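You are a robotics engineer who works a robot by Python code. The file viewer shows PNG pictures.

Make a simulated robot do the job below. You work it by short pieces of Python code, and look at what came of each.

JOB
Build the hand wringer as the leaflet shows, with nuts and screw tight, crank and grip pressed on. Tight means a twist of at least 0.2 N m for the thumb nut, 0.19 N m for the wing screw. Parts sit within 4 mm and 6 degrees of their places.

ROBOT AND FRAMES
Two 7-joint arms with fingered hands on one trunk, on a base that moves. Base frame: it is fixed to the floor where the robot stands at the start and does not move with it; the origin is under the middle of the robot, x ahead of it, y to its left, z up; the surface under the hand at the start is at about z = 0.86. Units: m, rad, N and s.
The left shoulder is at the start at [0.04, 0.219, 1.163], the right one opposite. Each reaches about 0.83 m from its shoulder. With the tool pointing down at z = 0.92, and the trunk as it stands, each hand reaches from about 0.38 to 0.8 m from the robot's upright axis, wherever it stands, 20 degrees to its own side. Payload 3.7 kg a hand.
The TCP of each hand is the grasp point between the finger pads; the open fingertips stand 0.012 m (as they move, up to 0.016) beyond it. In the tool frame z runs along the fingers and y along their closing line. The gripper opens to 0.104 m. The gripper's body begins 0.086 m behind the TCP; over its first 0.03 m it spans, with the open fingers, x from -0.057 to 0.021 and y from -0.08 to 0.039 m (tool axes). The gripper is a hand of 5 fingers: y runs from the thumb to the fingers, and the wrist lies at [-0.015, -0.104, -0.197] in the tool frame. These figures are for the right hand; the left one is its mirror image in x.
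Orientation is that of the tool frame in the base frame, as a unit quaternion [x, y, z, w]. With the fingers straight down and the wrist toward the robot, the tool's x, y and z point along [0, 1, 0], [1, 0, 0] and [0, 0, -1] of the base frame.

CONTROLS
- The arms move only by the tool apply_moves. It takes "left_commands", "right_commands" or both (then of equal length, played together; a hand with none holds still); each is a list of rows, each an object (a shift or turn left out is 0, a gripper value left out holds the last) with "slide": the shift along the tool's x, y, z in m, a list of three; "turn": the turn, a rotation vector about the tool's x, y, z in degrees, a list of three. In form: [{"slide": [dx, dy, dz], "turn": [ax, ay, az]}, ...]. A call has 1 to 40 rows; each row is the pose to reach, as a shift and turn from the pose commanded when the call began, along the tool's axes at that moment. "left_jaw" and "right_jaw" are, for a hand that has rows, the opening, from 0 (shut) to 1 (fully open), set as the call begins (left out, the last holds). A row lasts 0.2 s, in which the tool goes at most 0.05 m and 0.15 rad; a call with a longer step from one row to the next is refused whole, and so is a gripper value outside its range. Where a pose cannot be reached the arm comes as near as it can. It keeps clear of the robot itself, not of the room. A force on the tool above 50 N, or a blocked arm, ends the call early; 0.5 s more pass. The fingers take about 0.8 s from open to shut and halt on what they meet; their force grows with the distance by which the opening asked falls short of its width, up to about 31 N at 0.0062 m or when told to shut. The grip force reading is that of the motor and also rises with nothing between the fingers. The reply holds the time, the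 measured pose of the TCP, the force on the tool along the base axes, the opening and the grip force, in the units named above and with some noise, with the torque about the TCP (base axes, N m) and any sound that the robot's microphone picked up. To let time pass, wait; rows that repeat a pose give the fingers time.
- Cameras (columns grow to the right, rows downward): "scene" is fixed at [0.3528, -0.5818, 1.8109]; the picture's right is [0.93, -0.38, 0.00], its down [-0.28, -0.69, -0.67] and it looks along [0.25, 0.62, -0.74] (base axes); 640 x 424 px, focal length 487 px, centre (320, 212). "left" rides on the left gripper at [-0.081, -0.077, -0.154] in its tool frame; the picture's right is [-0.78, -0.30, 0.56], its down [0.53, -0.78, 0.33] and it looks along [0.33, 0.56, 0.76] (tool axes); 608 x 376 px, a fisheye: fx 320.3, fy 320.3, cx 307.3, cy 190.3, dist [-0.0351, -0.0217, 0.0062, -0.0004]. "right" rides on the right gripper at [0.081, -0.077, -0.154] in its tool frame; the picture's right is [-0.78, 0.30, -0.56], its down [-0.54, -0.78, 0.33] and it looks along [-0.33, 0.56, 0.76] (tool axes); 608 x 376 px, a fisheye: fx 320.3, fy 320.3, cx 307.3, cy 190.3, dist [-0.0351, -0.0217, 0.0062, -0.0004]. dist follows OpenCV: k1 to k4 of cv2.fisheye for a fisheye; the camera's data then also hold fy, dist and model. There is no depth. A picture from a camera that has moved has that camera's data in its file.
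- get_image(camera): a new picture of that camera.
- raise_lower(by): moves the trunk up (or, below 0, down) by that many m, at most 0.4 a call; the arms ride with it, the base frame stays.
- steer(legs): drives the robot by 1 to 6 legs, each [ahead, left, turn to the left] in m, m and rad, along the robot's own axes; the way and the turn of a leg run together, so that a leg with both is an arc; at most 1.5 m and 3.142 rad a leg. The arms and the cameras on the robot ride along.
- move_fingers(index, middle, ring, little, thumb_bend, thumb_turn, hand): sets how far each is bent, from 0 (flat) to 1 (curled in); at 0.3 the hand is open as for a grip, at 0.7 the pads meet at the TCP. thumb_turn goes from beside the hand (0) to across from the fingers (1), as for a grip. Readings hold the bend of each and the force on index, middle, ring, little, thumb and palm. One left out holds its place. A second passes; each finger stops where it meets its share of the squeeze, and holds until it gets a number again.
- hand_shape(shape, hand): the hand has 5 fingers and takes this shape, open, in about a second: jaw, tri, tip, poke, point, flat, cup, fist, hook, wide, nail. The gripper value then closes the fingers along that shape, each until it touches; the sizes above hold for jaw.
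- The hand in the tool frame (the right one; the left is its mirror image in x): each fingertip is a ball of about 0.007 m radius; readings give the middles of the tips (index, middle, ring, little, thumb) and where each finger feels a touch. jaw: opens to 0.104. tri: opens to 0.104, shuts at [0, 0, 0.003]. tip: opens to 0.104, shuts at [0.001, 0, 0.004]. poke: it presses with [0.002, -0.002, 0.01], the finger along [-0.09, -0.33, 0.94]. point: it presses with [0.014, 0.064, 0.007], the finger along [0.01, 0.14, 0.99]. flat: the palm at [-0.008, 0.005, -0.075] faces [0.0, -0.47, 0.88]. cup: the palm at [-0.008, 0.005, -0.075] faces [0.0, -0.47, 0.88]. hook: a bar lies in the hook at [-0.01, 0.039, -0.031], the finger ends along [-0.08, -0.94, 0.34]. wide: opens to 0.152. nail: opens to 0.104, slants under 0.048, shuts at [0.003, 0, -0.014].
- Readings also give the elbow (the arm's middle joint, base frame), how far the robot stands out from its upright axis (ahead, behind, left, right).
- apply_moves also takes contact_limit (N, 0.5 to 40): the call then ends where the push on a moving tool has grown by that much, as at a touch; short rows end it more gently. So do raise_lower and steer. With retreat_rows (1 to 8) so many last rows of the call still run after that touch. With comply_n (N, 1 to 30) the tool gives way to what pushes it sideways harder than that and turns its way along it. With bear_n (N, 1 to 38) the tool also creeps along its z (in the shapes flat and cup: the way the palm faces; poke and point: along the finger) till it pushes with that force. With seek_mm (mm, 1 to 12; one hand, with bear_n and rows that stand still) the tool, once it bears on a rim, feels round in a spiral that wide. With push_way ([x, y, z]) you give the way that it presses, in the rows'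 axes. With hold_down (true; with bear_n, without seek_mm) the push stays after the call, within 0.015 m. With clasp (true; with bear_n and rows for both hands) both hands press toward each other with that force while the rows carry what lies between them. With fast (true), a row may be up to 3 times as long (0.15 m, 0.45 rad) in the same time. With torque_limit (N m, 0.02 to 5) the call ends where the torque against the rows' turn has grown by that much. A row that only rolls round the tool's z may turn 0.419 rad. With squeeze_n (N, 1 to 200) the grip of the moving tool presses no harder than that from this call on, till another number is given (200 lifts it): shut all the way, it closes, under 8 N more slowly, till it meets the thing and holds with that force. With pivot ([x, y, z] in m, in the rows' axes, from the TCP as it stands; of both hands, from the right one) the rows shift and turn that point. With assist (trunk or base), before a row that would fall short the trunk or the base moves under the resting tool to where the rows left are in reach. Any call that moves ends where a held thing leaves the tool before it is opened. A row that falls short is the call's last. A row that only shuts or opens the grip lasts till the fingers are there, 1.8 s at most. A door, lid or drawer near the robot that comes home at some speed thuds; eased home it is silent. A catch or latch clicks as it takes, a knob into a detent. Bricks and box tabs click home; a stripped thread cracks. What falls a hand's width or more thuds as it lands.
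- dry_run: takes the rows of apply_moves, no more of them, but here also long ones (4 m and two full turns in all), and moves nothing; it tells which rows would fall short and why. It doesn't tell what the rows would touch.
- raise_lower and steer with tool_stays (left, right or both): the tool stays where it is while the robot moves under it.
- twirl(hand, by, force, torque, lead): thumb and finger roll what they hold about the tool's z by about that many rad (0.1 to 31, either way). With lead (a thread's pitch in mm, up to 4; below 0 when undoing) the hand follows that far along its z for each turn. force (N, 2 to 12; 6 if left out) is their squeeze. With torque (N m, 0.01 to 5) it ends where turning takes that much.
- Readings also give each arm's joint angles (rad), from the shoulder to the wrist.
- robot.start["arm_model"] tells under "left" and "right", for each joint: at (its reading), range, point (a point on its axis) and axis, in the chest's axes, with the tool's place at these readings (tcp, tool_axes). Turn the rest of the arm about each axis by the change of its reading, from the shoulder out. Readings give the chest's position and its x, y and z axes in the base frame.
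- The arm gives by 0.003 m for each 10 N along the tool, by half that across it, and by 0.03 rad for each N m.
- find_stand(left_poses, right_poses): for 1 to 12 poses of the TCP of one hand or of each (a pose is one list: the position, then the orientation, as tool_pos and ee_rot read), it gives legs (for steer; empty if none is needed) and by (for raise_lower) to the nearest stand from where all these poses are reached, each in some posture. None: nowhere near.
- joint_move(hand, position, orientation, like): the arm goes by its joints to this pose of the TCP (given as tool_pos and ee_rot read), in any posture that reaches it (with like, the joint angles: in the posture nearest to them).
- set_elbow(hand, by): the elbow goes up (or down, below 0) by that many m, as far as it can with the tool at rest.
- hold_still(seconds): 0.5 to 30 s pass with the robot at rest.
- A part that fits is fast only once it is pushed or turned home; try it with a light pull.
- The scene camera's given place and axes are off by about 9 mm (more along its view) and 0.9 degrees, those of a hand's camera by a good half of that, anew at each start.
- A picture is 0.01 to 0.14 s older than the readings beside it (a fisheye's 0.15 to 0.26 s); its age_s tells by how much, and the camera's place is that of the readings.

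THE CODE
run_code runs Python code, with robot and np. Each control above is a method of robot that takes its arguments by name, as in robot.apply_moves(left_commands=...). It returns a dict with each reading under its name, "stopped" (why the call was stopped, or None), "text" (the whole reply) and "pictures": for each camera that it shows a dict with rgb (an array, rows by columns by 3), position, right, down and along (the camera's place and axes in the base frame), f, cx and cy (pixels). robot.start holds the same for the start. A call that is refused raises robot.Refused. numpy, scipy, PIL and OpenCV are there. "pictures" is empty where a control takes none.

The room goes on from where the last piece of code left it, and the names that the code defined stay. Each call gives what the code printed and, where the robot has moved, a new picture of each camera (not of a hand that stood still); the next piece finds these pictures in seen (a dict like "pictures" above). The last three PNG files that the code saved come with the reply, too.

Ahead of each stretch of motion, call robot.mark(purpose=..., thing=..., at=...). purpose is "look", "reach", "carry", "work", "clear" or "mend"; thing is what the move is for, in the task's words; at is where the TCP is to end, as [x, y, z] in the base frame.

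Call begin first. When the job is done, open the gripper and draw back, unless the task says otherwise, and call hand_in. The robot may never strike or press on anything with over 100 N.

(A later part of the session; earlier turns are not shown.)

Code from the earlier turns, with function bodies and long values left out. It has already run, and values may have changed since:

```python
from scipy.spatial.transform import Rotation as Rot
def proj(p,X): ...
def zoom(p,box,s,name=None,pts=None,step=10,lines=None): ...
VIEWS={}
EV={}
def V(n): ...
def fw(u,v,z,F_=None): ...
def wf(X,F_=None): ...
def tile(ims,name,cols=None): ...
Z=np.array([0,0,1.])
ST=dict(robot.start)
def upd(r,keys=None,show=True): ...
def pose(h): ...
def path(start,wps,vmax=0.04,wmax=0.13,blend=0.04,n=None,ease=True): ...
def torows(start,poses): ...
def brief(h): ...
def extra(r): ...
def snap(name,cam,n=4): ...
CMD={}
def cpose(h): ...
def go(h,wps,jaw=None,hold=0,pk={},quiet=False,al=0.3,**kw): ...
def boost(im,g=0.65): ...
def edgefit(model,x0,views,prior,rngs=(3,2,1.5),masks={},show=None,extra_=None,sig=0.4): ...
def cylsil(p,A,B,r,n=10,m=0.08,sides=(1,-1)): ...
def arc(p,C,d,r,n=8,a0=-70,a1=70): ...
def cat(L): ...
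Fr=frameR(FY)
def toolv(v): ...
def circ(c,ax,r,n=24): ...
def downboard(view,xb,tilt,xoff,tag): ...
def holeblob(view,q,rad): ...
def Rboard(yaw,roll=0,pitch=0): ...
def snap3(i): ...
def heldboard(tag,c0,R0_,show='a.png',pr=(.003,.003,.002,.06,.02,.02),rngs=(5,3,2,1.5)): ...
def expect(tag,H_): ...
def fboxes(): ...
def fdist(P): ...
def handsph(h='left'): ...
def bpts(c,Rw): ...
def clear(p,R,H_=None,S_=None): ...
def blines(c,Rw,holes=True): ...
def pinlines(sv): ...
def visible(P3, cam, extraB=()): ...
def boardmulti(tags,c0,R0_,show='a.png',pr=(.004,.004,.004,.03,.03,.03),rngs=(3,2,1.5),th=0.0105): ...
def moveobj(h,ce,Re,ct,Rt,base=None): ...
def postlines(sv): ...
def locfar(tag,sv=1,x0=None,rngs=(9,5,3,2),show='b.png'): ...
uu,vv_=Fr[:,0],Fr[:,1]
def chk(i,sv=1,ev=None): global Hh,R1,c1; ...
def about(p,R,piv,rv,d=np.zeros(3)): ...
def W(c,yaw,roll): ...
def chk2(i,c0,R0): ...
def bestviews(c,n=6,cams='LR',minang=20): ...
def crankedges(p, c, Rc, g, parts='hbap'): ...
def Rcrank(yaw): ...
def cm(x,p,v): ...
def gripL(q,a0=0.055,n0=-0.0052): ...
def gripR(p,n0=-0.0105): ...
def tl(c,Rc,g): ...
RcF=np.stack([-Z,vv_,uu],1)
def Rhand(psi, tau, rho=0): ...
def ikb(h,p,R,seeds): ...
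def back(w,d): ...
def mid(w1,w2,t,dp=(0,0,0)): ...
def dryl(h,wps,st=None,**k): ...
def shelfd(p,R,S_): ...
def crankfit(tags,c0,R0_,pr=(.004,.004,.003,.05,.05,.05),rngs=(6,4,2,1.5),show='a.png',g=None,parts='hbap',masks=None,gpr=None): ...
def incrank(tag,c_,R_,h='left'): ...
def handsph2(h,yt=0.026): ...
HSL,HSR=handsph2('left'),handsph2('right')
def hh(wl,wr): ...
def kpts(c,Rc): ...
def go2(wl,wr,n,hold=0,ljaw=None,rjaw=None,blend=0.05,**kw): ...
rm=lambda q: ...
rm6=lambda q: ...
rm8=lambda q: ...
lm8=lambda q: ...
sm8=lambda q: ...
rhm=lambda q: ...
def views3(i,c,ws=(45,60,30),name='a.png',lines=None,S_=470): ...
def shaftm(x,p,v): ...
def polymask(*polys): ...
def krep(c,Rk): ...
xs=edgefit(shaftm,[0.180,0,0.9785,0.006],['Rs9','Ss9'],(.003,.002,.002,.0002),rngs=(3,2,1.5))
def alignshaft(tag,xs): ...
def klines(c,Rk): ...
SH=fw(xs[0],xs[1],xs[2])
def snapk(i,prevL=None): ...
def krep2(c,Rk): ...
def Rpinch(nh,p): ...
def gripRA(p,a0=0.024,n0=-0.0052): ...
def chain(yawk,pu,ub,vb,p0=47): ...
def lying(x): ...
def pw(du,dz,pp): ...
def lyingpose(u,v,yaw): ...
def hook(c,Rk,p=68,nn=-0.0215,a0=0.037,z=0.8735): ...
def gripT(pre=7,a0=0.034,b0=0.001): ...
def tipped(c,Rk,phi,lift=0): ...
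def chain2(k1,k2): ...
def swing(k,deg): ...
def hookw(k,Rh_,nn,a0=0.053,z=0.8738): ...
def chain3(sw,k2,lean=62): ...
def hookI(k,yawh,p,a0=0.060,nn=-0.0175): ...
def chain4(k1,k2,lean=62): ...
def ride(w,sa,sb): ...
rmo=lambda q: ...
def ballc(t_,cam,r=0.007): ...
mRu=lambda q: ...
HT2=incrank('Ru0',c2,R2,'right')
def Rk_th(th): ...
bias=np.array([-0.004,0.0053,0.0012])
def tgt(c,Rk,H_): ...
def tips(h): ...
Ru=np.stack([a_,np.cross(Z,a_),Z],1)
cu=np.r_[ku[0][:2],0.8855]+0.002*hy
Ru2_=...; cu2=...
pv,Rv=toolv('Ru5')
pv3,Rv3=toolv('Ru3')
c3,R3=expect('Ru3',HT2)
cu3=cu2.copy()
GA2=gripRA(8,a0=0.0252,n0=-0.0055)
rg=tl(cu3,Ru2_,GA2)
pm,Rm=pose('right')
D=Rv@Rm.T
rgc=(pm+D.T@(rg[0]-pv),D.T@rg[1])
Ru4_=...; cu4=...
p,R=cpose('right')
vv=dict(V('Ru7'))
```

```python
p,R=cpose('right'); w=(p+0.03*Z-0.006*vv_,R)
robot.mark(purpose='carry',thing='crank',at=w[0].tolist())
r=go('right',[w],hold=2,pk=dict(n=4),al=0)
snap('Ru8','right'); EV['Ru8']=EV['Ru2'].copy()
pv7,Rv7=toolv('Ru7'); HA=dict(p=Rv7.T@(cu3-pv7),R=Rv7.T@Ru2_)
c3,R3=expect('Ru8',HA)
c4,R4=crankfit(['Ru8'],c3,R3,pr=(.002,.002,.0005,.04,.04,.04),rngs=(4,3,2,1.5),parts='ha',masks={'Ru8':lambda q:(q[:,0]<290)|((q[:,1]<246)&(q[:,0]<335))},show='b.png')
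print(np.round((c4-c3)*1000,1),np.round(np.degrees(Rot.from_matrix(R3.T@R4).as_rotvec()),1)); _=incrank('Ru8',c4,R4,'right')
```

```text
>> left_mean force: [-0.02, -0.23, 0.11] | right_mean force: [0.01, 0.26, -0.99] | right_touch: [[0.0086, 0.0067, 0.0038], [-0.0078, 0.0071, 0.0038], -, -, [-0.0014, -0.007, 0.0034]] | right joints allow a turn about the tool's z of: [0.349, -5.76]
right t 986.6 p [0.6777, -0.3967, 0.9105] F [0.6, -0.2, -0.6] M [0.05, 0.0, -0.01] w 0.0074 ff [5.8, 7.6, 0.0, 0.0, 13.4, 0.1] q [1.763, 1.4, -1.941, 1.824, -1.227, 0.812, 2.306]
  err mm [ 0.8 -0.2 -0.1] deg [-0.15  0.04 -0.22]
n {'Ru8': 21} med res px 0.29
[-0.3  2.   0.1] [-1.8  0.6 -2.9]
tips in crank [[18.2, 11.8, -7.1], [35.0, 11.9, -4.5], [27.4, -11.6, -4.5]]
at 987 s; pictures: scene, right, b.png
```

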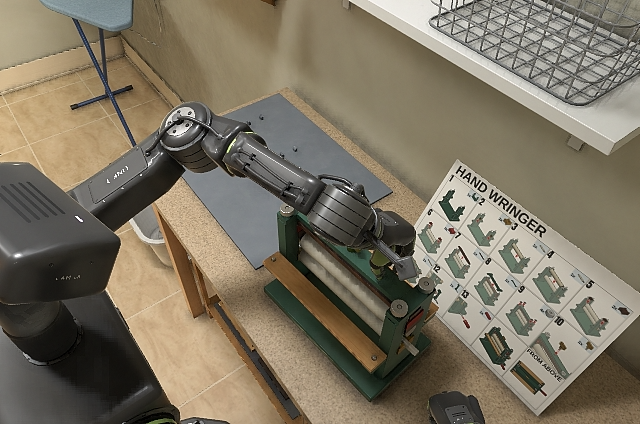

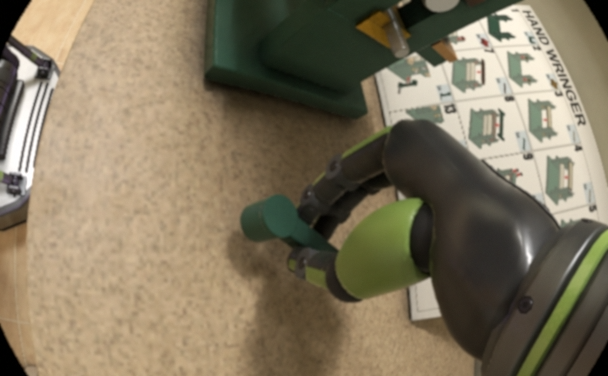

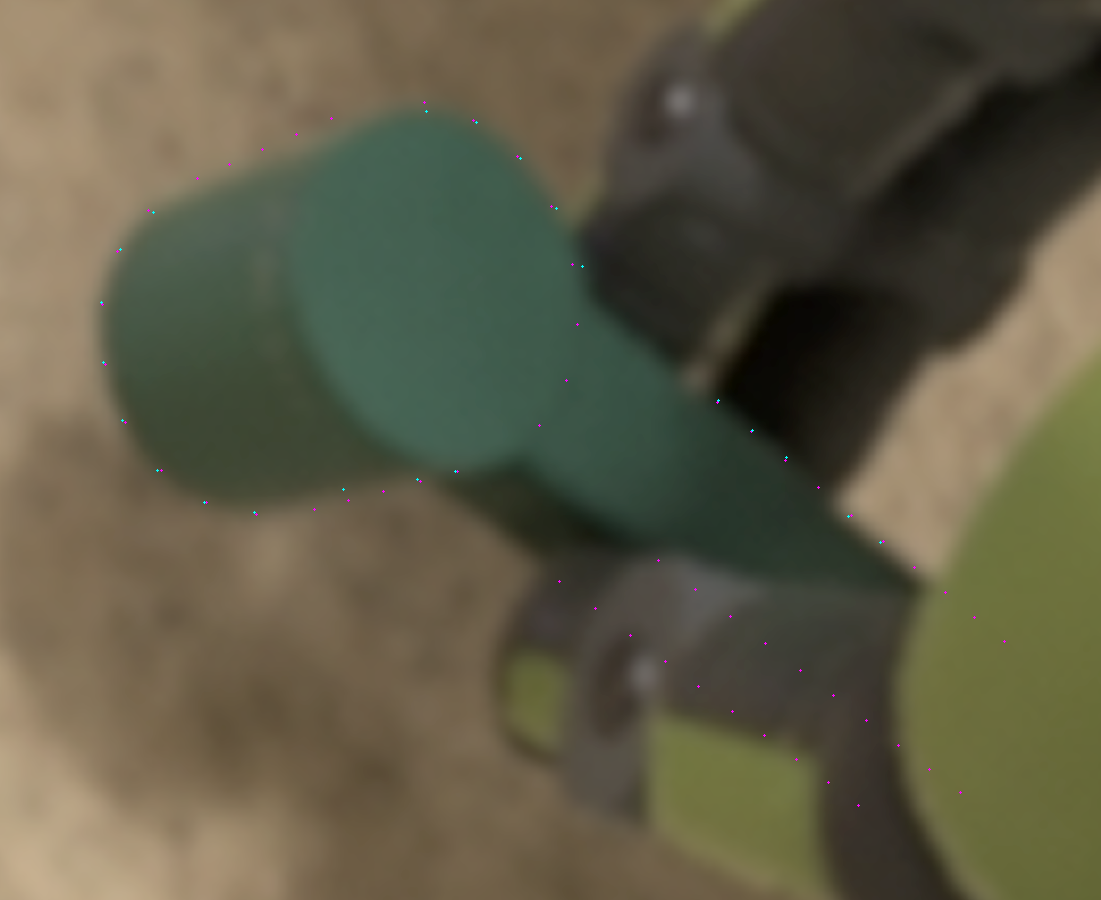

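```python
HA=incrank('Ru8',c4,R4,'right')
HA['R']=HA['R']@Rot.from_rotvec(np.radians([0.9,0,0])).as_matrix()
print(HA)
def kpts(c,Rk):
    a,b,n=Rk.T; P=[]
    for C,r_ in((c,0.0125),(c+0.08*a,0.01)):
        for d in(0,-0.0235):
            P+=[C+d*n+r_*(np.cos(t)*a+np.sin(t)*b) for t in np.arange(8)*np.pi/4]
    P.append(c+0.08*a+0.039*n); return np.array(P)
pre=tgt(fw(0.229,-0.0015,0.9812),RcF,HA); fin=tgt(fw(0.186,-0.0015,0.9812),RcF,HA)
st=cpose('right'); m=mid(st,pre,0.5,tuple(0.022*Z-0.03*vv_+0.008*uu))
for p,R in path(st,[m,pre],vmax=0.03,wmax=0.11,blend=0.06)[::2]+[fin]:
    pa=p+bias; K=kpts(pa+R@HA['p'],R@HA['R']); D=fdist(K); 
    print(np.round(wf(pa),3),'crank z %.3f'%K[:,2].min(),min((round(float(d.min()),1),n) for n,d in D.items()),clear(pa,R,S_=HSR),'wrist',np.round(wf(pa+R@[-0.015,-0.104,-0.197]),3))
print(dryl('right',[m,pre,fin],vmax=0.03,wmax=0.11,blend=0.06))
print(ST['right_elbow'])
```

```text
tips in crank [[18.2, 11.8, -7.1], [35.0, 11.9, -4.5], [27.4, -11.6, -4.5]]
{'p': array([ 0.0258,  0.0014, -0.0061]), 'R': array([[-0.9878, -0.0469, -0.1486],
       [-0.0491,  0.9987,  0.0115],
       [ 0.1479,  0.0186, -0.9888]])}
[ 0.285 -0.049  0.915] crank z 0.890 (93.1, 'base') hand [(64.2, 'shaft', 2), (83.8, 'postR', 2)] wrist [ 0.372 -0.114  1.11 ]
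[ 0.28  -0.05   0.925] crank z 0.890 (88.0, 'base') hand [(61.8, 'shaft', 2), (86.6, 'postR', 2)] wrist [ 0.394 -0.109  1.108]
[ 0.274 -0.052  0.936] crank z 0.891 (88.3, 'postR') hand [(63.9, 'shaft', 2), (89.2, 'postR', 1)] wrist [ 0.414 -0.107  1.101]
[ 0.269 -0.051  0.944] crank z 0.891 (79.3, 'shaft') hand [(63.0, 'shaft', 1), (87.3, 'postR', 0)] wrist [ 0.43  -0.106  1.088]
[ 0.262 -0.047  0.95 ] crank z 0.891 (65.8, 'shaft') hand [(59.5, 'shaft', 0), (83.2, 'postR', 0)] wrist [ 0.441 -0.105  1.069]
[ 0.254 -0.039  0.954] crank z 0.890 (51.8, 'shaft') hand [(51.4, 'shaft', 0), (78.7, 'postR', 0)] wrist [ 0.446 -0.105  1.046]
[ 0.245 -0.028  0.955] crank z 0.889 (38.0, 'shaft') hand [(44.8, 'shaft', 0), (73.7, 'postR', 0)] wrist [ 0.445 -0.105  1.019]
[ 0.236 -0.015  0.955] crank z 0.889 (27.9, 'shaft') hand [(39.8, 'shaft', 0), (68.5, 'postR', 0)] wrist [ 0.437 -0.105  0.991]
[ 0.228 -0.004  0.955] crank z 0.891 (25.2, 'shaft') hand [(38.2, 'shaft', 0), (64.0, 'postR', 0)] wrist [ 0.425 -0.108  0.968]
[ 0.184 -0.002  0.955] crank z 0.891 (1.3, 'shaft') hand [(12.8, 'shaft', 0), (20.1, 'postR', 0)] wrist [ 0.38  -0.108  0.964]
(19, 'every row is in reach')
[0.4008, -0.6574, 1.1646]
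at 987 s; pictures: scene
```

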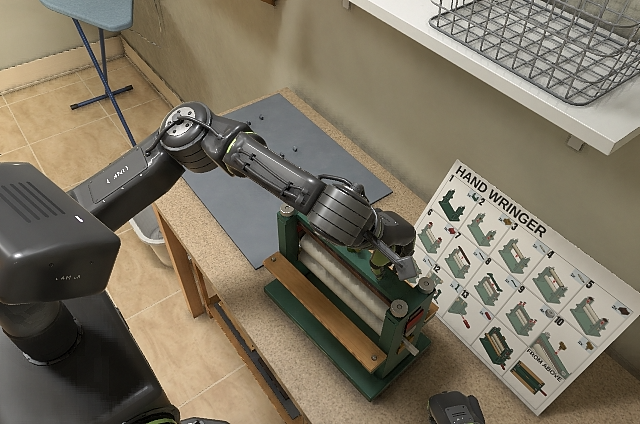

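```python
robot.mark(purpose='carry',thing='crank',at=pre[0].tolist())
r=go('right',[m,pre],hold=3,pk=dict(vmax=0.03,wmax=0.11,blend=0.06),al=0)
print(ST['right_elbow'])
snapk('u9','Lu2')
c3,R3=expect('Ru9',HA); print(wf(c3), np.round(Fr.T@R3,2))
shl=circ(SH,uu,0.006,12)+circ(SH-0.025*uu,uu,0.006,12)
views3('u9',c3+0.02*R3[:,0]-0.02*uu,ws=(70,90,45),lines=klines(c3,R3)+shl)
```

```text
>> left_mean force: [-0.31, -0.11, -0.27] | right_mean force: [-0.19, 0.16, -0.57] | right_touch: [[0.009, 0.0066, 0.0041], [-0.009, 0.0069, 0.0036], -, -, [-0.0012, -0.0073, 0.003]] | right joints allow a turn about the tool's z of: [0.349, -1.396]
right t 990.9 p [0.7013, -0.3255, 0.952] F [0.0, 0.2, -0.7] M [0.0, 0.01, 0.02] w 0.0079 ff [5.8, 8.1, 0.1, 0.0, 13.9, 0.0] q [1.304, 1.264, -1.869, 1.447, 0.389, 0.845, 2.337]
  err mm [-0.2 -0.7 -1.6] deg [-0.58  0.26 -0.03]
[0.4315, -0.6349, 1.1205]
Ru9 n 62 EV mm [-0.9  4.6  2.2] deg [ 0.02 -0.01  0.35] med px 0.15
Lu9 n 50 EV mm [-1.1 -2.1 -1. ] deg [ 0.39  0.16 -0.05] med px 0.25
[0.2298 0.003  0.98  ] [[ 0.01 -0.    1.  ]
 [-0.    1.    0.01]
 [-1.   -0.01  0.01]]
at 991 s; pictures: scene, right, a.png
```

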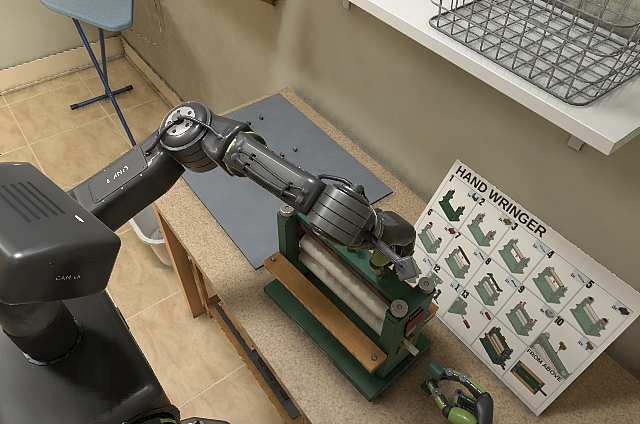

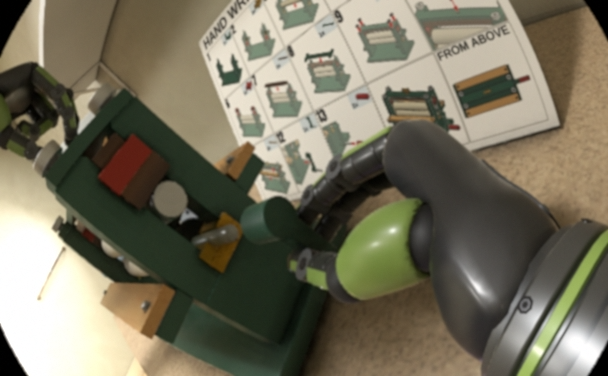

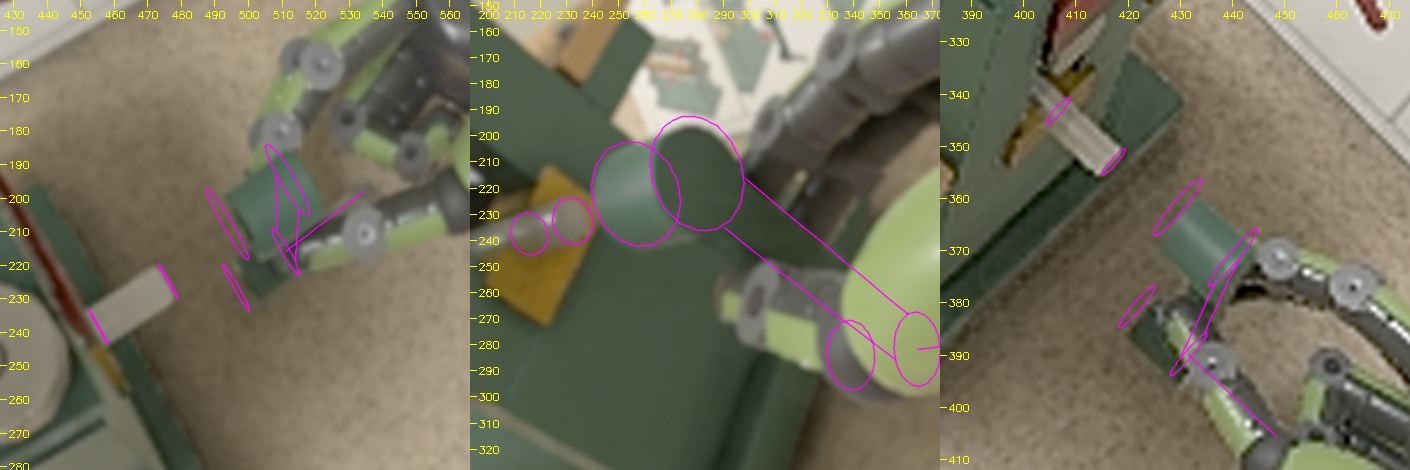

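```python
print(xs)
cm=c3-0.03*uu
ims=[]
for n,w in zip(('Lu9','Ru9','Su9'),(42,55,27)):
    vv=dict(V(n)); vv['rgb']=boost(vv['rgb'],0.6); q=proj(vv,cm[None])[0]
    ims.append(zoom(vv,(q[0]-w,q[1]-w,q[0]+w,q[1]+w),640/2/w))
tile(ims,'a.png')
```

```text
[ 0.1816 -0.0015  0.9812  0.006 ]
at 991 s; pictures: a.png
```

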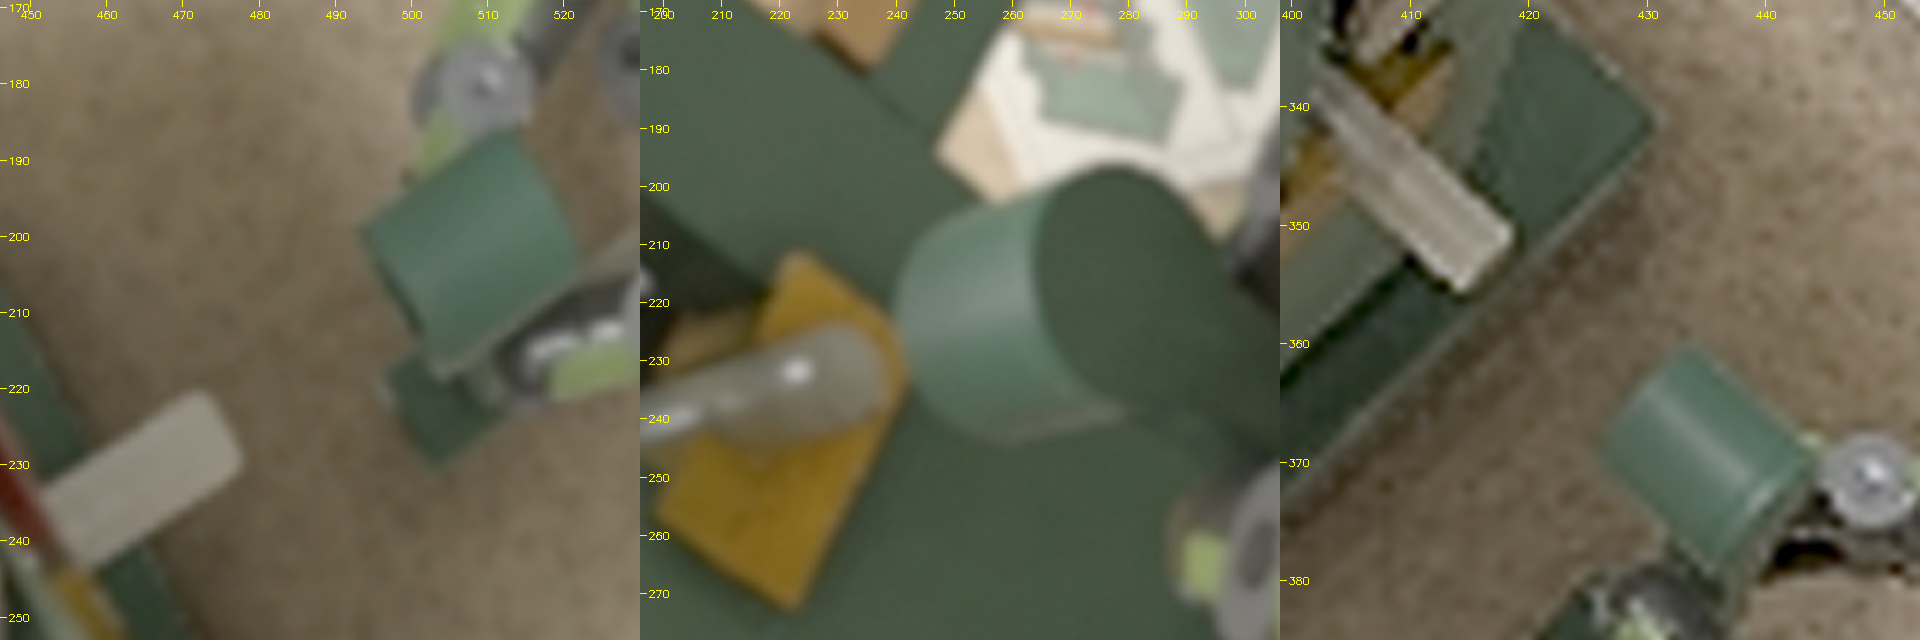

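```python
for t in('Lu9','Ru9','Su9'): alignshaft(t,xs)
def hubm(c0,R0):
    def m(x,p,v):
        c=c0+x[:3]; Rk=R0@Rot.from_rotvec([x[3],x[4],0]).as_matrix(); n=Rk[:,2]; r_=0.0123+x[5]; hh=0.0235+x[6]; top=(p['position']-c)@n>0.0
        E=cylsil(p,c-0.002*n,c-(hh-0.002)*n,r_,8)
        topm=(p['position']-(c-hh*n))@n>0
        E.append(arc(p,c-(hh-0.0003)*n,n,r_-0.0003,10,*((-70,70) if topm else(-50,50))))
        E.append(arc(p,c-0.0003*n,n,r_-0.0003,10,*((-60,60) if v[0]=='R' else(-60,60))))
        if v[0]=='R': E.append(arc(p,c-0.0003*n,n,r_-0.0003,8,80,150)); E.append(arc(p,c-0.0003*n,n,r_-0.0003,8,210,280))
        return cat(E)
    return m
c0=c3+Fr@np.array([0.002,-0.002,-0.002]); 
x=edgefit(hubm(c0,R3),np.zeros(7),['Lu9','Ru9','Su9'],[.004,.004,.004,.06,.06,.0007,.001],rngs=(4,3,2,1.5),show='a.png')
c5=c0+x[:3]; R5=R3@Rot.from_rotvec([x[3],x[4],0]).as_matrix()
print(np.round(x*1000,1),'face',wf(c5),'mouth',wf(c5-(0.0235+x[6])*R5[:,2]),'n',np.round(Fr.T@R5[:,2],3)); _=incrank('Ru9',c5,R5,'right')
```

```text
Lu9 dEV [ 0.  -0.2 -0.1] [-0.04  0.   -0.  ]
Ru9 dEV [-1.5 -0.3  0.9] [0.12 0.06 0.13]
Su9 dEV [ 0.2 -0.   0. ] [-0.02 -0.07 -0.03]
n {'Lu9': 27, 'Ru9': 42, 'Su9': 21} med res px 0.23
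[-2.8 -2.6  4.3  6.3 15.5 -0.4  0.4] face [ 0.2334 -0.0025  0.9823] mouth [ 0.2095 -0.0025  0.9825] n [ 1.    -0.001 -0.006]
tips in crank [[19.5, 15.3, -11.3], [36.6, 15.1, -9.1], [29.1, -8.3, -8.8]]
at 991 s; pictures: a.png
```

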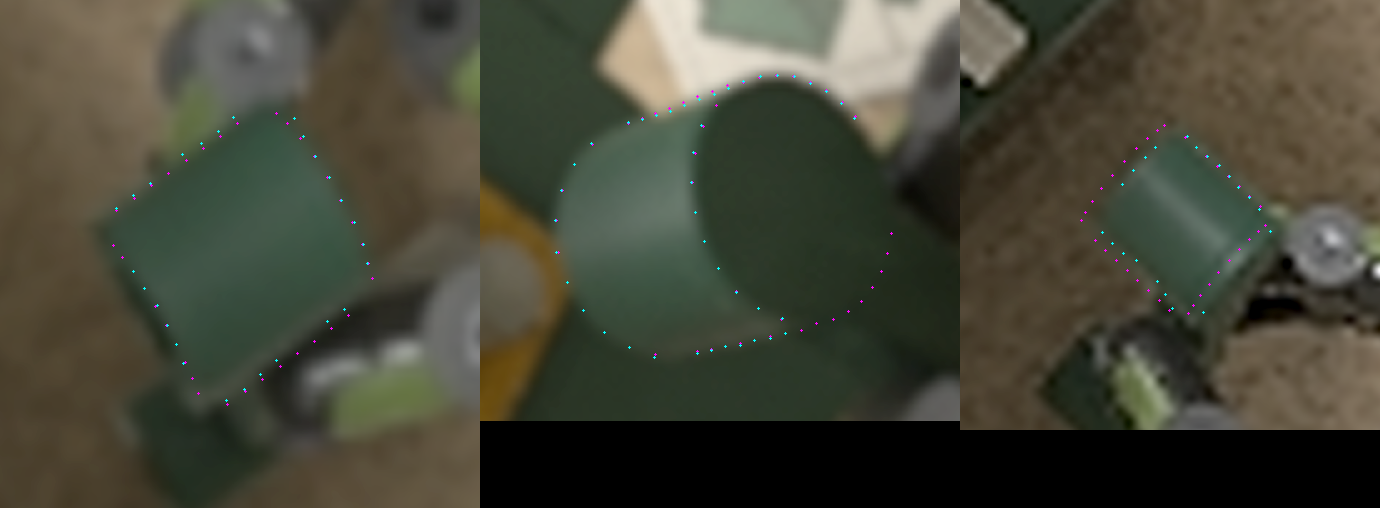

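```python
pm,Rm=pose('right'); pc,Rc_=cpose('right'); print(np.round((pm-pc)*1000,1))
w=(pm+Fr@np.array([-0.0245,0.001,-0.0013]),Rm)
robot.mark(purpose='carry',thing='crank',at=w[0].tolist())
r=go('right',[w],hold=3,pk=dict(n=5),al=0,contact_limit=2.0)
snapk('v0','Lu9')
for t in('Lv0','Rv0','Sv0'): alignshaft(t,xs)
c0=c5+(pose('right')[0]-pm)
x=edgefit(hubm(c0,R5),np.zeros(7),['Lv0','Rv0','Sv0'],[.003,.003,.003,.04,.04,.0007,.001],rngs=(3,2,1.5),show='b.png')
c6=c0+x[:3]; R6=R5@Rot.from_rotvec([x[3],x[4],0]).as_matrix()
print(np.round(x*1000,1),'face',wf(c6),'mouth',wf(c6-(0.0235+x[6])*R6[:,2]),'n',np.round(Fr.T@R6[:,2],3)); _=incrank('Rv0',c6,R6,'right')
views3('v0',SH+0.005*uu,ws=(35,45,22),lines=shl+circ(c6-0.0235*R6[:,2],R6[:,2],0.012,16),S_=600)
```

```text
[-0.2 -0.7 -1.6]
  >> left_mean force: [0.07, -0.21, 0.37] | right_mean force: [0.0, 0.16, -0.6] | right_touch: [[0.0075, 0.0066, 0.0032], [-0.0094, 0.0071, 0.004], -, -, [-0.0011, -0.0071, 0.0032]] | right joints allow a turn about the tool's z of: [0.524, -1.396]
right t 992.8 p [0.6962, -0.3017, 0.9502] F [0.2, 0.1, -0.3] M [-0.01, -0.02, 0.0] w 0.0079 ff [5.8, 8.2, 0.0, 0.0, 13.9, 0.1] q [1.293, 1.253, -1.855, 1.511, 0.405, 0.768, 2.309]
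  err mm [ 1.9  0.3 -0.5] deg [-0.43  0.11  0.04]
Rv0 n 56 EV mm [-0.7  6.5  1.5] deg [ 0.05 -0.1   0.12] med px 0.12
Lv0 n 49 EV mm [-1.4 -1.7  1. ] deg [ 0.33  0.08 -0.05] med px 0.24
Lv0 dEV [-0.3 -0.3 -0.3] [-0.06  0.06  0.  ]
Rv0 dEV [-0.3 -0.1  0.3] [0.01 0.   0.04]
Sv0 dEV [ 0.2 -0.1  0. ] [-0.03 -0.08 -0.03]
n {'Lv0': 31, 'Rv0': 36, 'Sv0': 22} med res px 0.24
[ -0.1  -2.1  -1.3  19.  -25.9  -0.5   1.9] face [ 0.2112 -0.0004  0.9792] mouth [0.1858 0.0001 0.9787] n [ 1.    -0.02   0.019]
tips in crank [[19.9, 15.6, -13.0], [37.1, 15.4, -11.1], [29.5, -7.9, -10.3]]
at 993 s; pictures: scene, right, b.png, a.png
```

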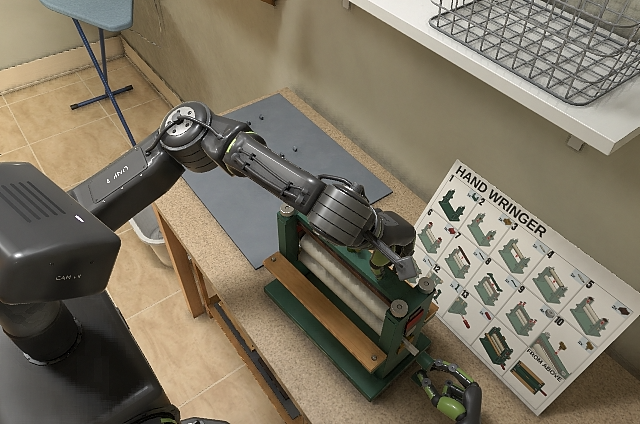

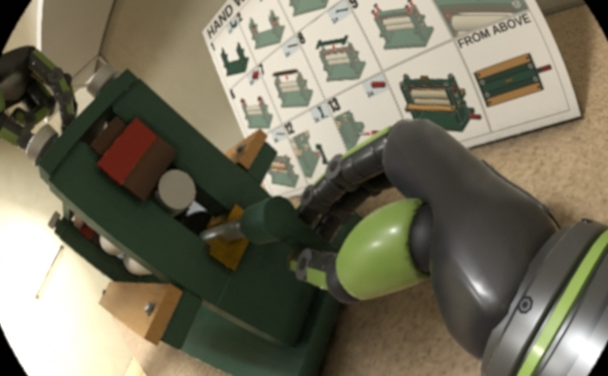

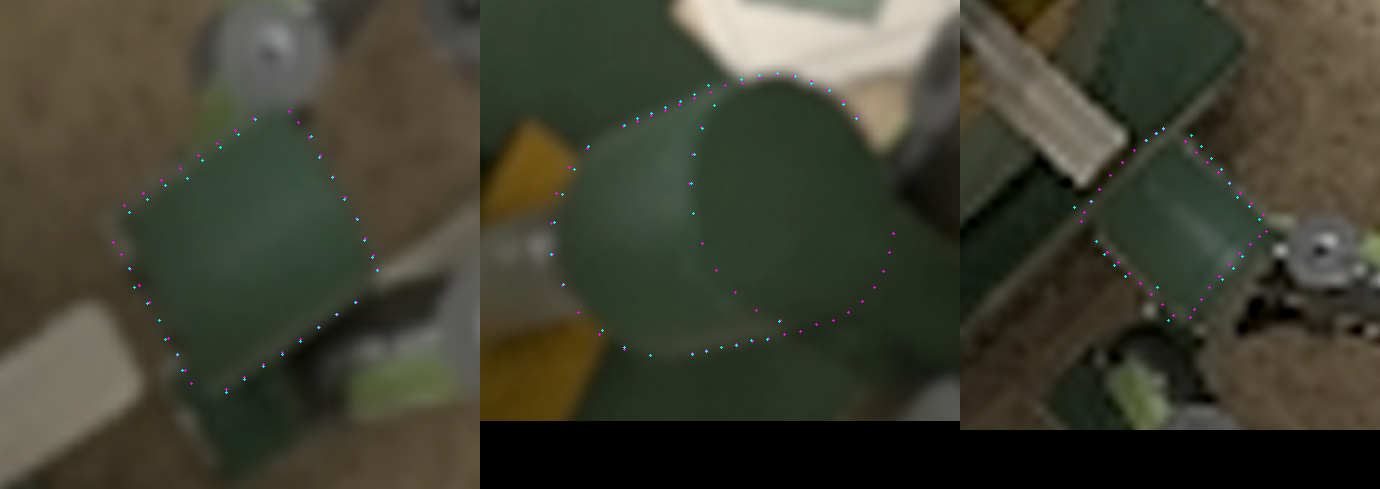

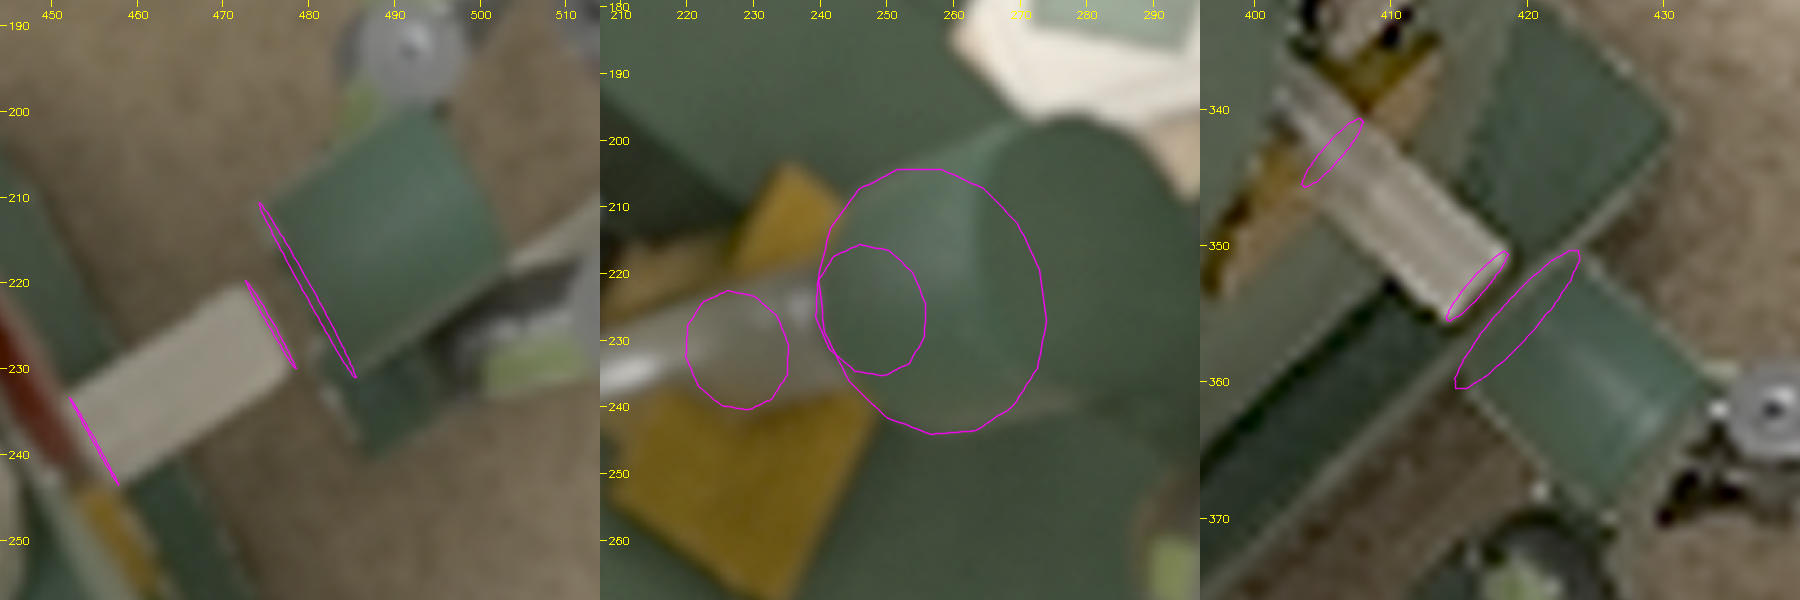

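```python
def mpose(h='right',n=1): return pose(h)
pm0,Rm0=pose('right'); goal=pm0+Fr@np.array([0,-0.0016,0.0019])   # reading at which hub is on the shaft's axis
pc,Rc_=cpose('right')
w=(pc+Fr@np.array([-0.003,-0.0005,0.0019]),Rc_)
robot.mark(purpose='carry',thing='crank',at=w[0].tolist())
r=go('right',[w],hold=3,pk=dict(n=2),al=0,contact_limit=1.5)
print('off goal',np.round(Fr.T@(pose('right')[0]-goal)*1000,1))
snapk('v1','Lv0')
for t in('Lv1','Rv1','Sv1'): alignshaft(t,xs)
c0=c6+(pose('right')[0]-pm0)
x=edgefit(hubm(c0,RcF),np.zeros(7),['Lv1','Rv1','Sv1'],[.003,.003,.003,.02,.02,.0007,.001],rngs=(3,2,1.5),show='b.png')
c7=c0+x[:3]; R7=RcF@Rot.from_rotvec([x[3],x[4],0]).as_matrix()
print(np.round(x*1000,1),'face',wf(c7),'mouth',wf(c7-(0.0235+x[6])*R7[:,2]),'n',np.round(Fr.T@R7[:,2],3))
views3('v1',SH+0.005*uu,ws=(35,45,22),lines=shl+circ(c7-0.0235*R7[:,2],R7[:,2],0.012,16),S_=600)
```

```text
>> left_mean force: [0.12, 0.05, 0.02] | right_mean force: [-0.23, 0.04, -0.99] | right_touch: [[0.0073, 0.0067, 0.0038], [-0.0092, 0.0063, 0.004], -, -, [-0.0012, -0.0073, 0.0021]] | right joints allow a turn about the tool's z of: [0.524, -1.396]
right t 994.0 p [0.695, -0.2996, 0.9524] F [0.2, 0.0, -0.6] M [0.0, 0.03, -0.01] w 0.0079 ff [5.7, 8.2, 0.1, 0.1, 13.9, 0.0] q [1.297, 1.257, -1.852, 1.527, 0.403, 0.754, 2.311]
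  err mm [ 2.2 -0.3 -0.2] deg [-0.49  0.15 -0.03]
off goal [-2.4  1.1  0.3]
Rv1 n 58 EV mm [-1.6  6.6  2.3] deg [-0.03 -0.04  0.26] med px 0.1
Lv1 n 44 EV mm [-1.4 -1.8  0.6] deg [ 0.33  0.09 -0.04] med px 0.19
Lv1 dEV [-0.2 -0.4 -0.3] [-0.07  0.04 -0.01]
Rv1 dEV [-0.3 -0.1  0. ] [0.   0.01 0.03]
Sv1 dEV [ 0.2 -0.1 -0. ] [-0.07 -0.09 -0.05]
n {'Lv1': 29, 'Rv1': 40, 'Sv1': 27} med res px 0.29
[-0.4  0.1  0.3  5.2 -8.6 -0.5  0. ] face [ 0.2086 -0.0011  0.9818] mouth [ 0.1851 -0.001   0.9816] n [ 1.    -0.005  0.009]
at 994 s; pictures: scene, b.png, a.png
```

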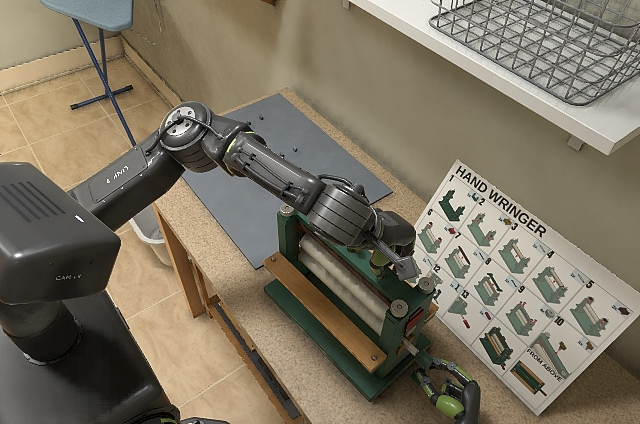

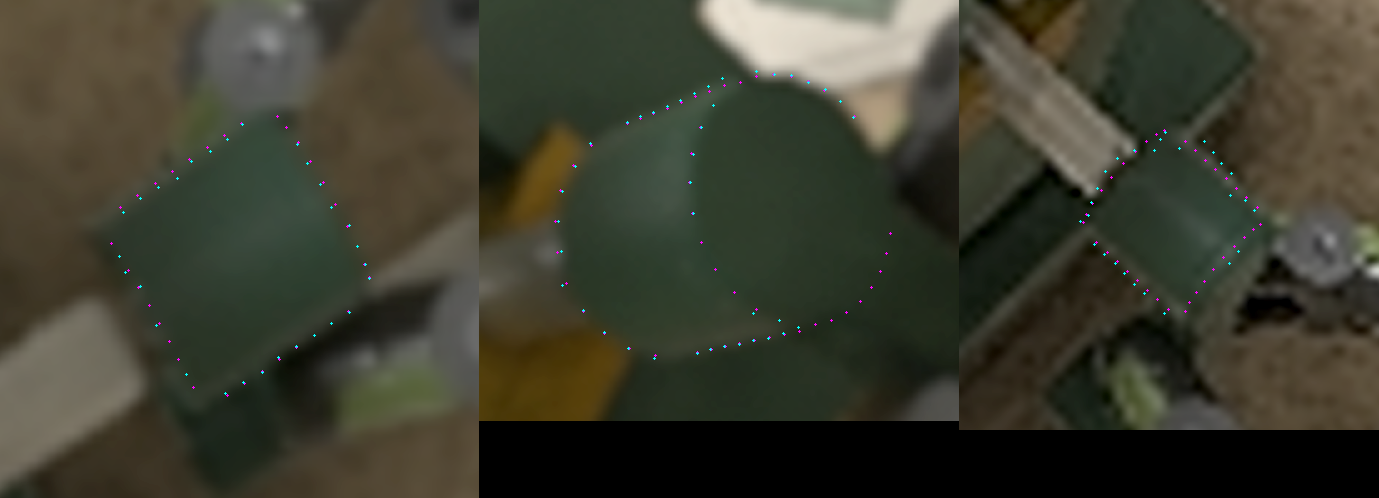

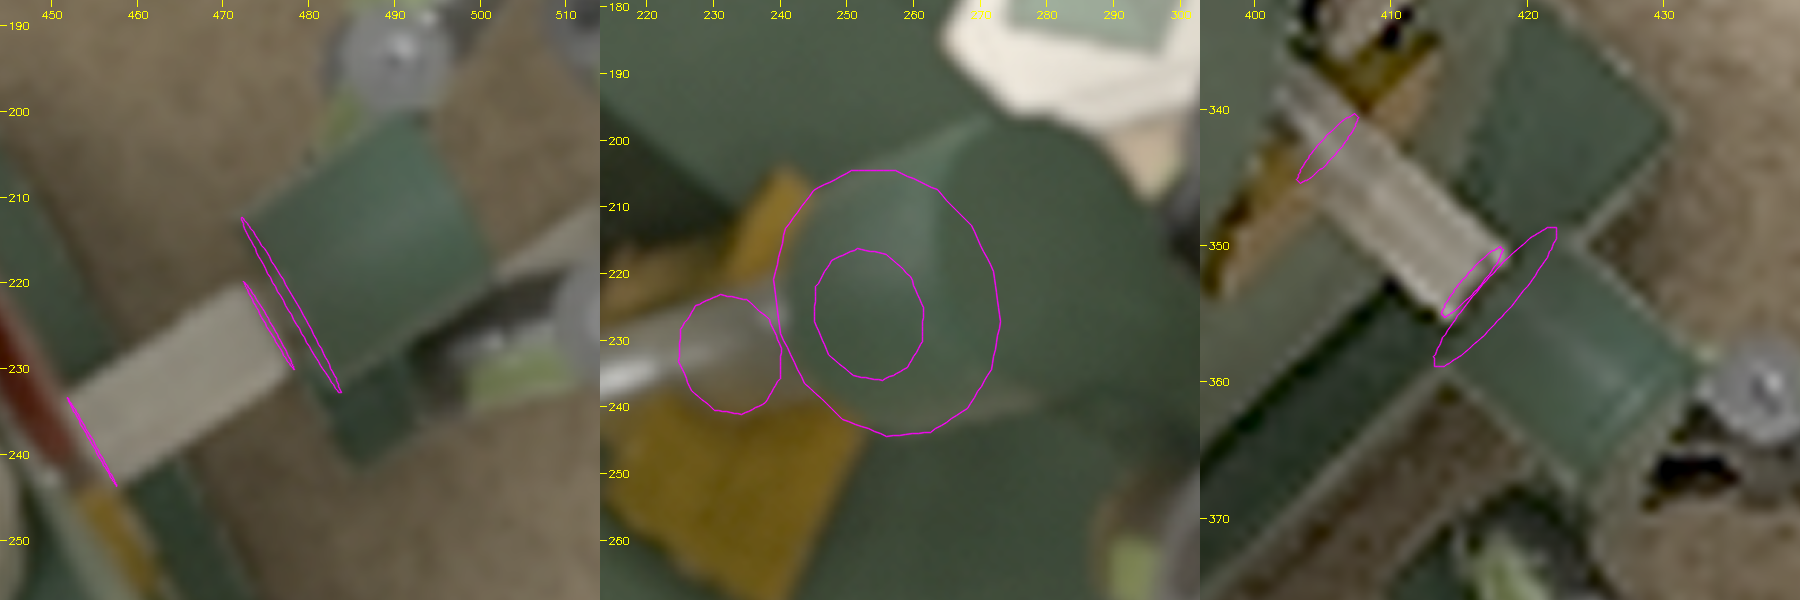

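```python
pm1,Rm1=pose('right'); goal=pm1+Fr@np.array([0,-0.0005,-0.0003])
pc,Rc_=cpose('right')
w1=(pc+Fr@np.array([-0.002,-0.0006,-0.0002]),Rc_); w2=(pc+Fr@np.array([-0.020,-0.0006,-0.0002]),Rc_)
robot.mark(purpose='carry',thing='crank',at=w2[0].tolist())
r=go('right',[w1,w2],hold=2,pk=dict(n=16,ease=False,blend=0),al=0,contact_limit=2.5)
print('off goal',np.round(Fr.T@(pose('right')[0]-goal)*1000,1),'F',np.round(Fr.T@np.array(ST['right_contact_force']),1))
snapk('v2','Lv1')
c0=c7+(pose('right')[0]-pm1)
views3('v2',SH+0.005*uu,ws=(35,45,22),lines=shl+circ(c0-0.0235*R7[:,2],R7[:,2],0.012,16),S_=600)
```

```text
STOPPED: stopped in row 17 (right hand): the force on the tool changed by as much as was asked; the commanded pose now lies on the row's line, as far along as the tool got
  >> right_touch: [[0.0084, 0.0064, 0.0031], [-0.009, 0.0064, 0.0039], -, -, [-0.0015, -0.0077, 0.0041]] | right joints allow a turn about the tool's z of: [0.524, -1.571] | stopped in row 17 (right hand): the force on the tool changed by as much as was asked; the commanded pose now lies on the row's line, as far along as the tool got
right t 998.0 p [0.6867, -0.2813, 0.9526] F [1.2, -0.2, -0.4] M [0.0, 0.0, -0.01] w 0.0077 ff [6.7, 7.2, 0.0, 0.0, 13.3, 0.0] q [1.283, 1.25, -1.834, 1.585, 0.426, 0.695, 2.279]
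  err mm [ 0.9 -0.7  0.2] deg [-0.36  0.36  0.14]
off goal [-20.   -1.4   0.5] F [ 0.6  1.1 -0.4]
Rv2 n 60 EV mm [-0.6  3.8  2.1] deg [ 0.06 -0.2   0.14] med px 0.12
Lv2 n 33 EV mm [-0.3 -0.4 -0.3] deg [0.09 0.23 0.11] med px 0.18
at 998 s; pictures: scene, right, a.png
```

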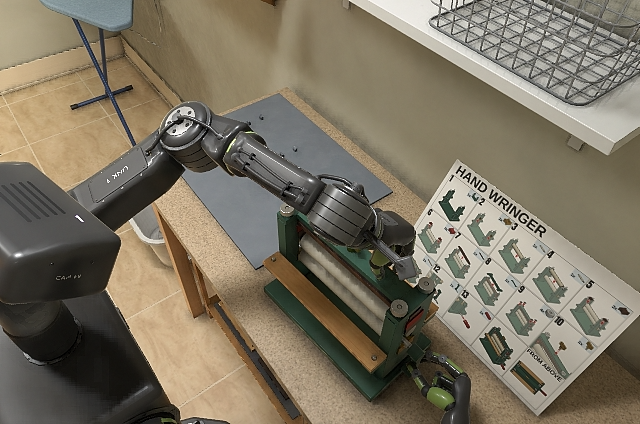

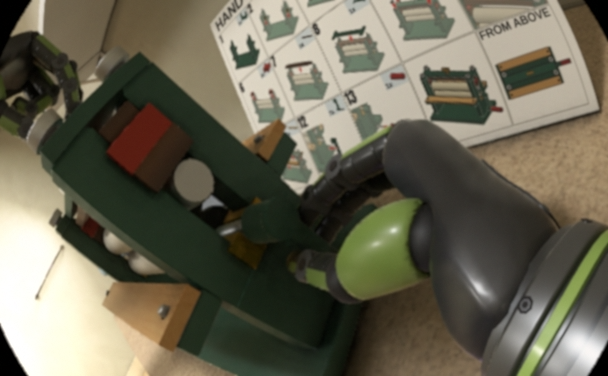

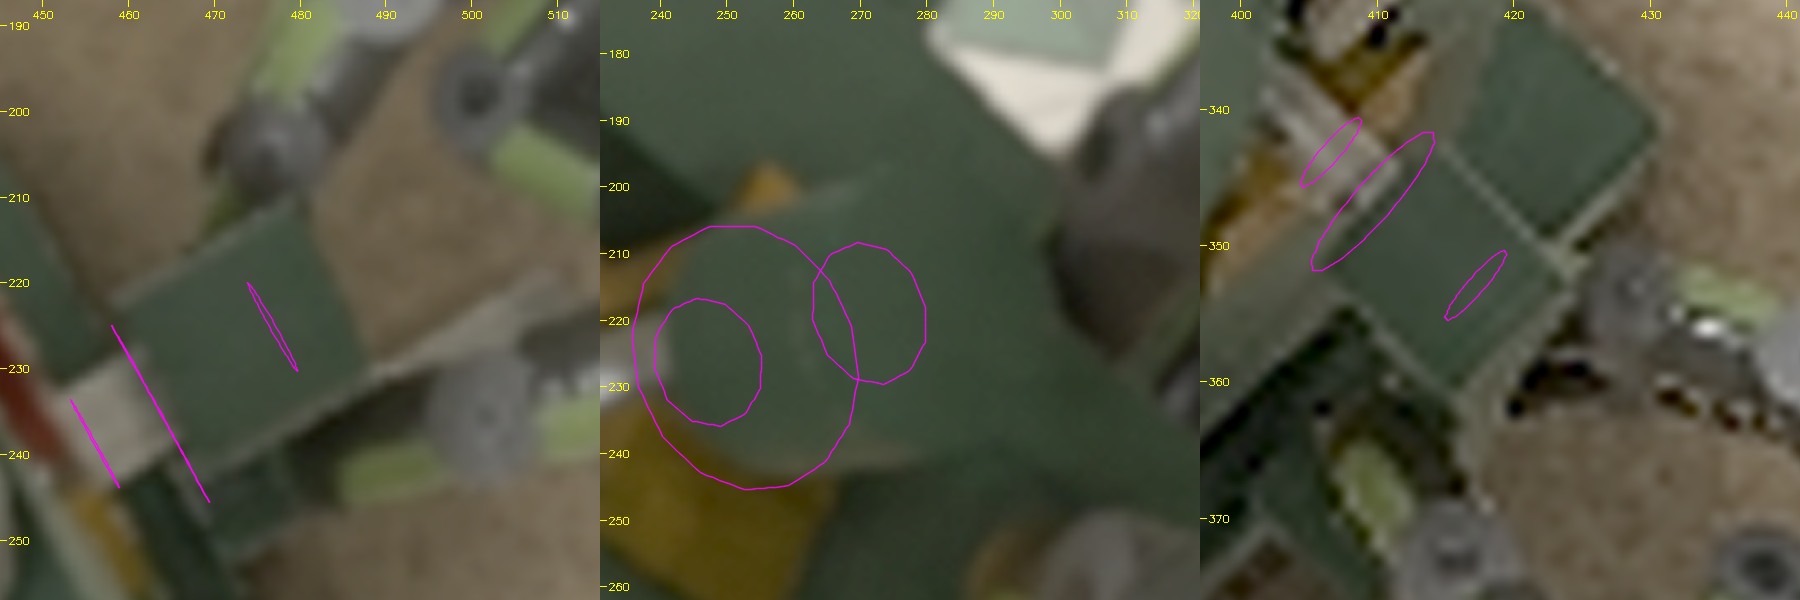

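```python
pl,Rl=cpose('left'); print(wf(pl),np.round(Rl[:,2],3))
robot.mark(purpose='work',thing='frame (steady it while the crank is pressed on)',at=(pl-0.017*Z).tolist())
r=go('left',[(pl-0.011*Z,Rl)],pk=dict(n=3),al=0,contact_limit=None) if False else None
rows=[(pl-0.006*Z,Rl),(pl-0.011*Z,Rl)]+[(pl-0.012*Z,Rl)]*8
r=upd(robot.apply_moves(left_commands=torows((pl,Rl),rows),bear_n=15,hold_down=True)); extra(r); CMD['left']=pose('left'); brief('left'); brief('right')
```

```text
[ 0.0826 -0.0003  1.1359] [ 0.008 -0.006 -1.   ]
STOPPED: stopped in row 6 (right hand): the held thing left the tool; the commanded pose is now the measured one
  >> left_mean force: [0.33, 0.75, 17.62] | right_mean force: [3.08, -7.28, -5.82] | left joints allow a turn about the tool's z of: [2.269, -0.698] | heard: snap | stopped in row 6 (right hand): the held thing left the tool; the commanded pose is now the measured one
left t 999.6 p [0.6527, -0.1809, 1.1193] F [-1.0, -0.7, 6.1] M [-0.08, 0.14, 0.02] w 0.0151 ff [0.0, 0.0, 0.0, 0.0, 0.1, 0.1] q [1.997, -0.099, -1.545, 1.349, 1.332, -1.585, 1.497]
right t 999.6 p [0.6905, -0.2882, 0.943] F [4.3, -6.0, -6.2] M [-0.32, -0.01, -0.11] w 0.0049 ff [0.0, 0.0, 0.0, 0.0, 0.0, 0.0] q [1.276, 1.253, -1.841, 1.569, 0.424, 0.691, 2.283]
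at 1000 s; pictures: scene, right, left
```

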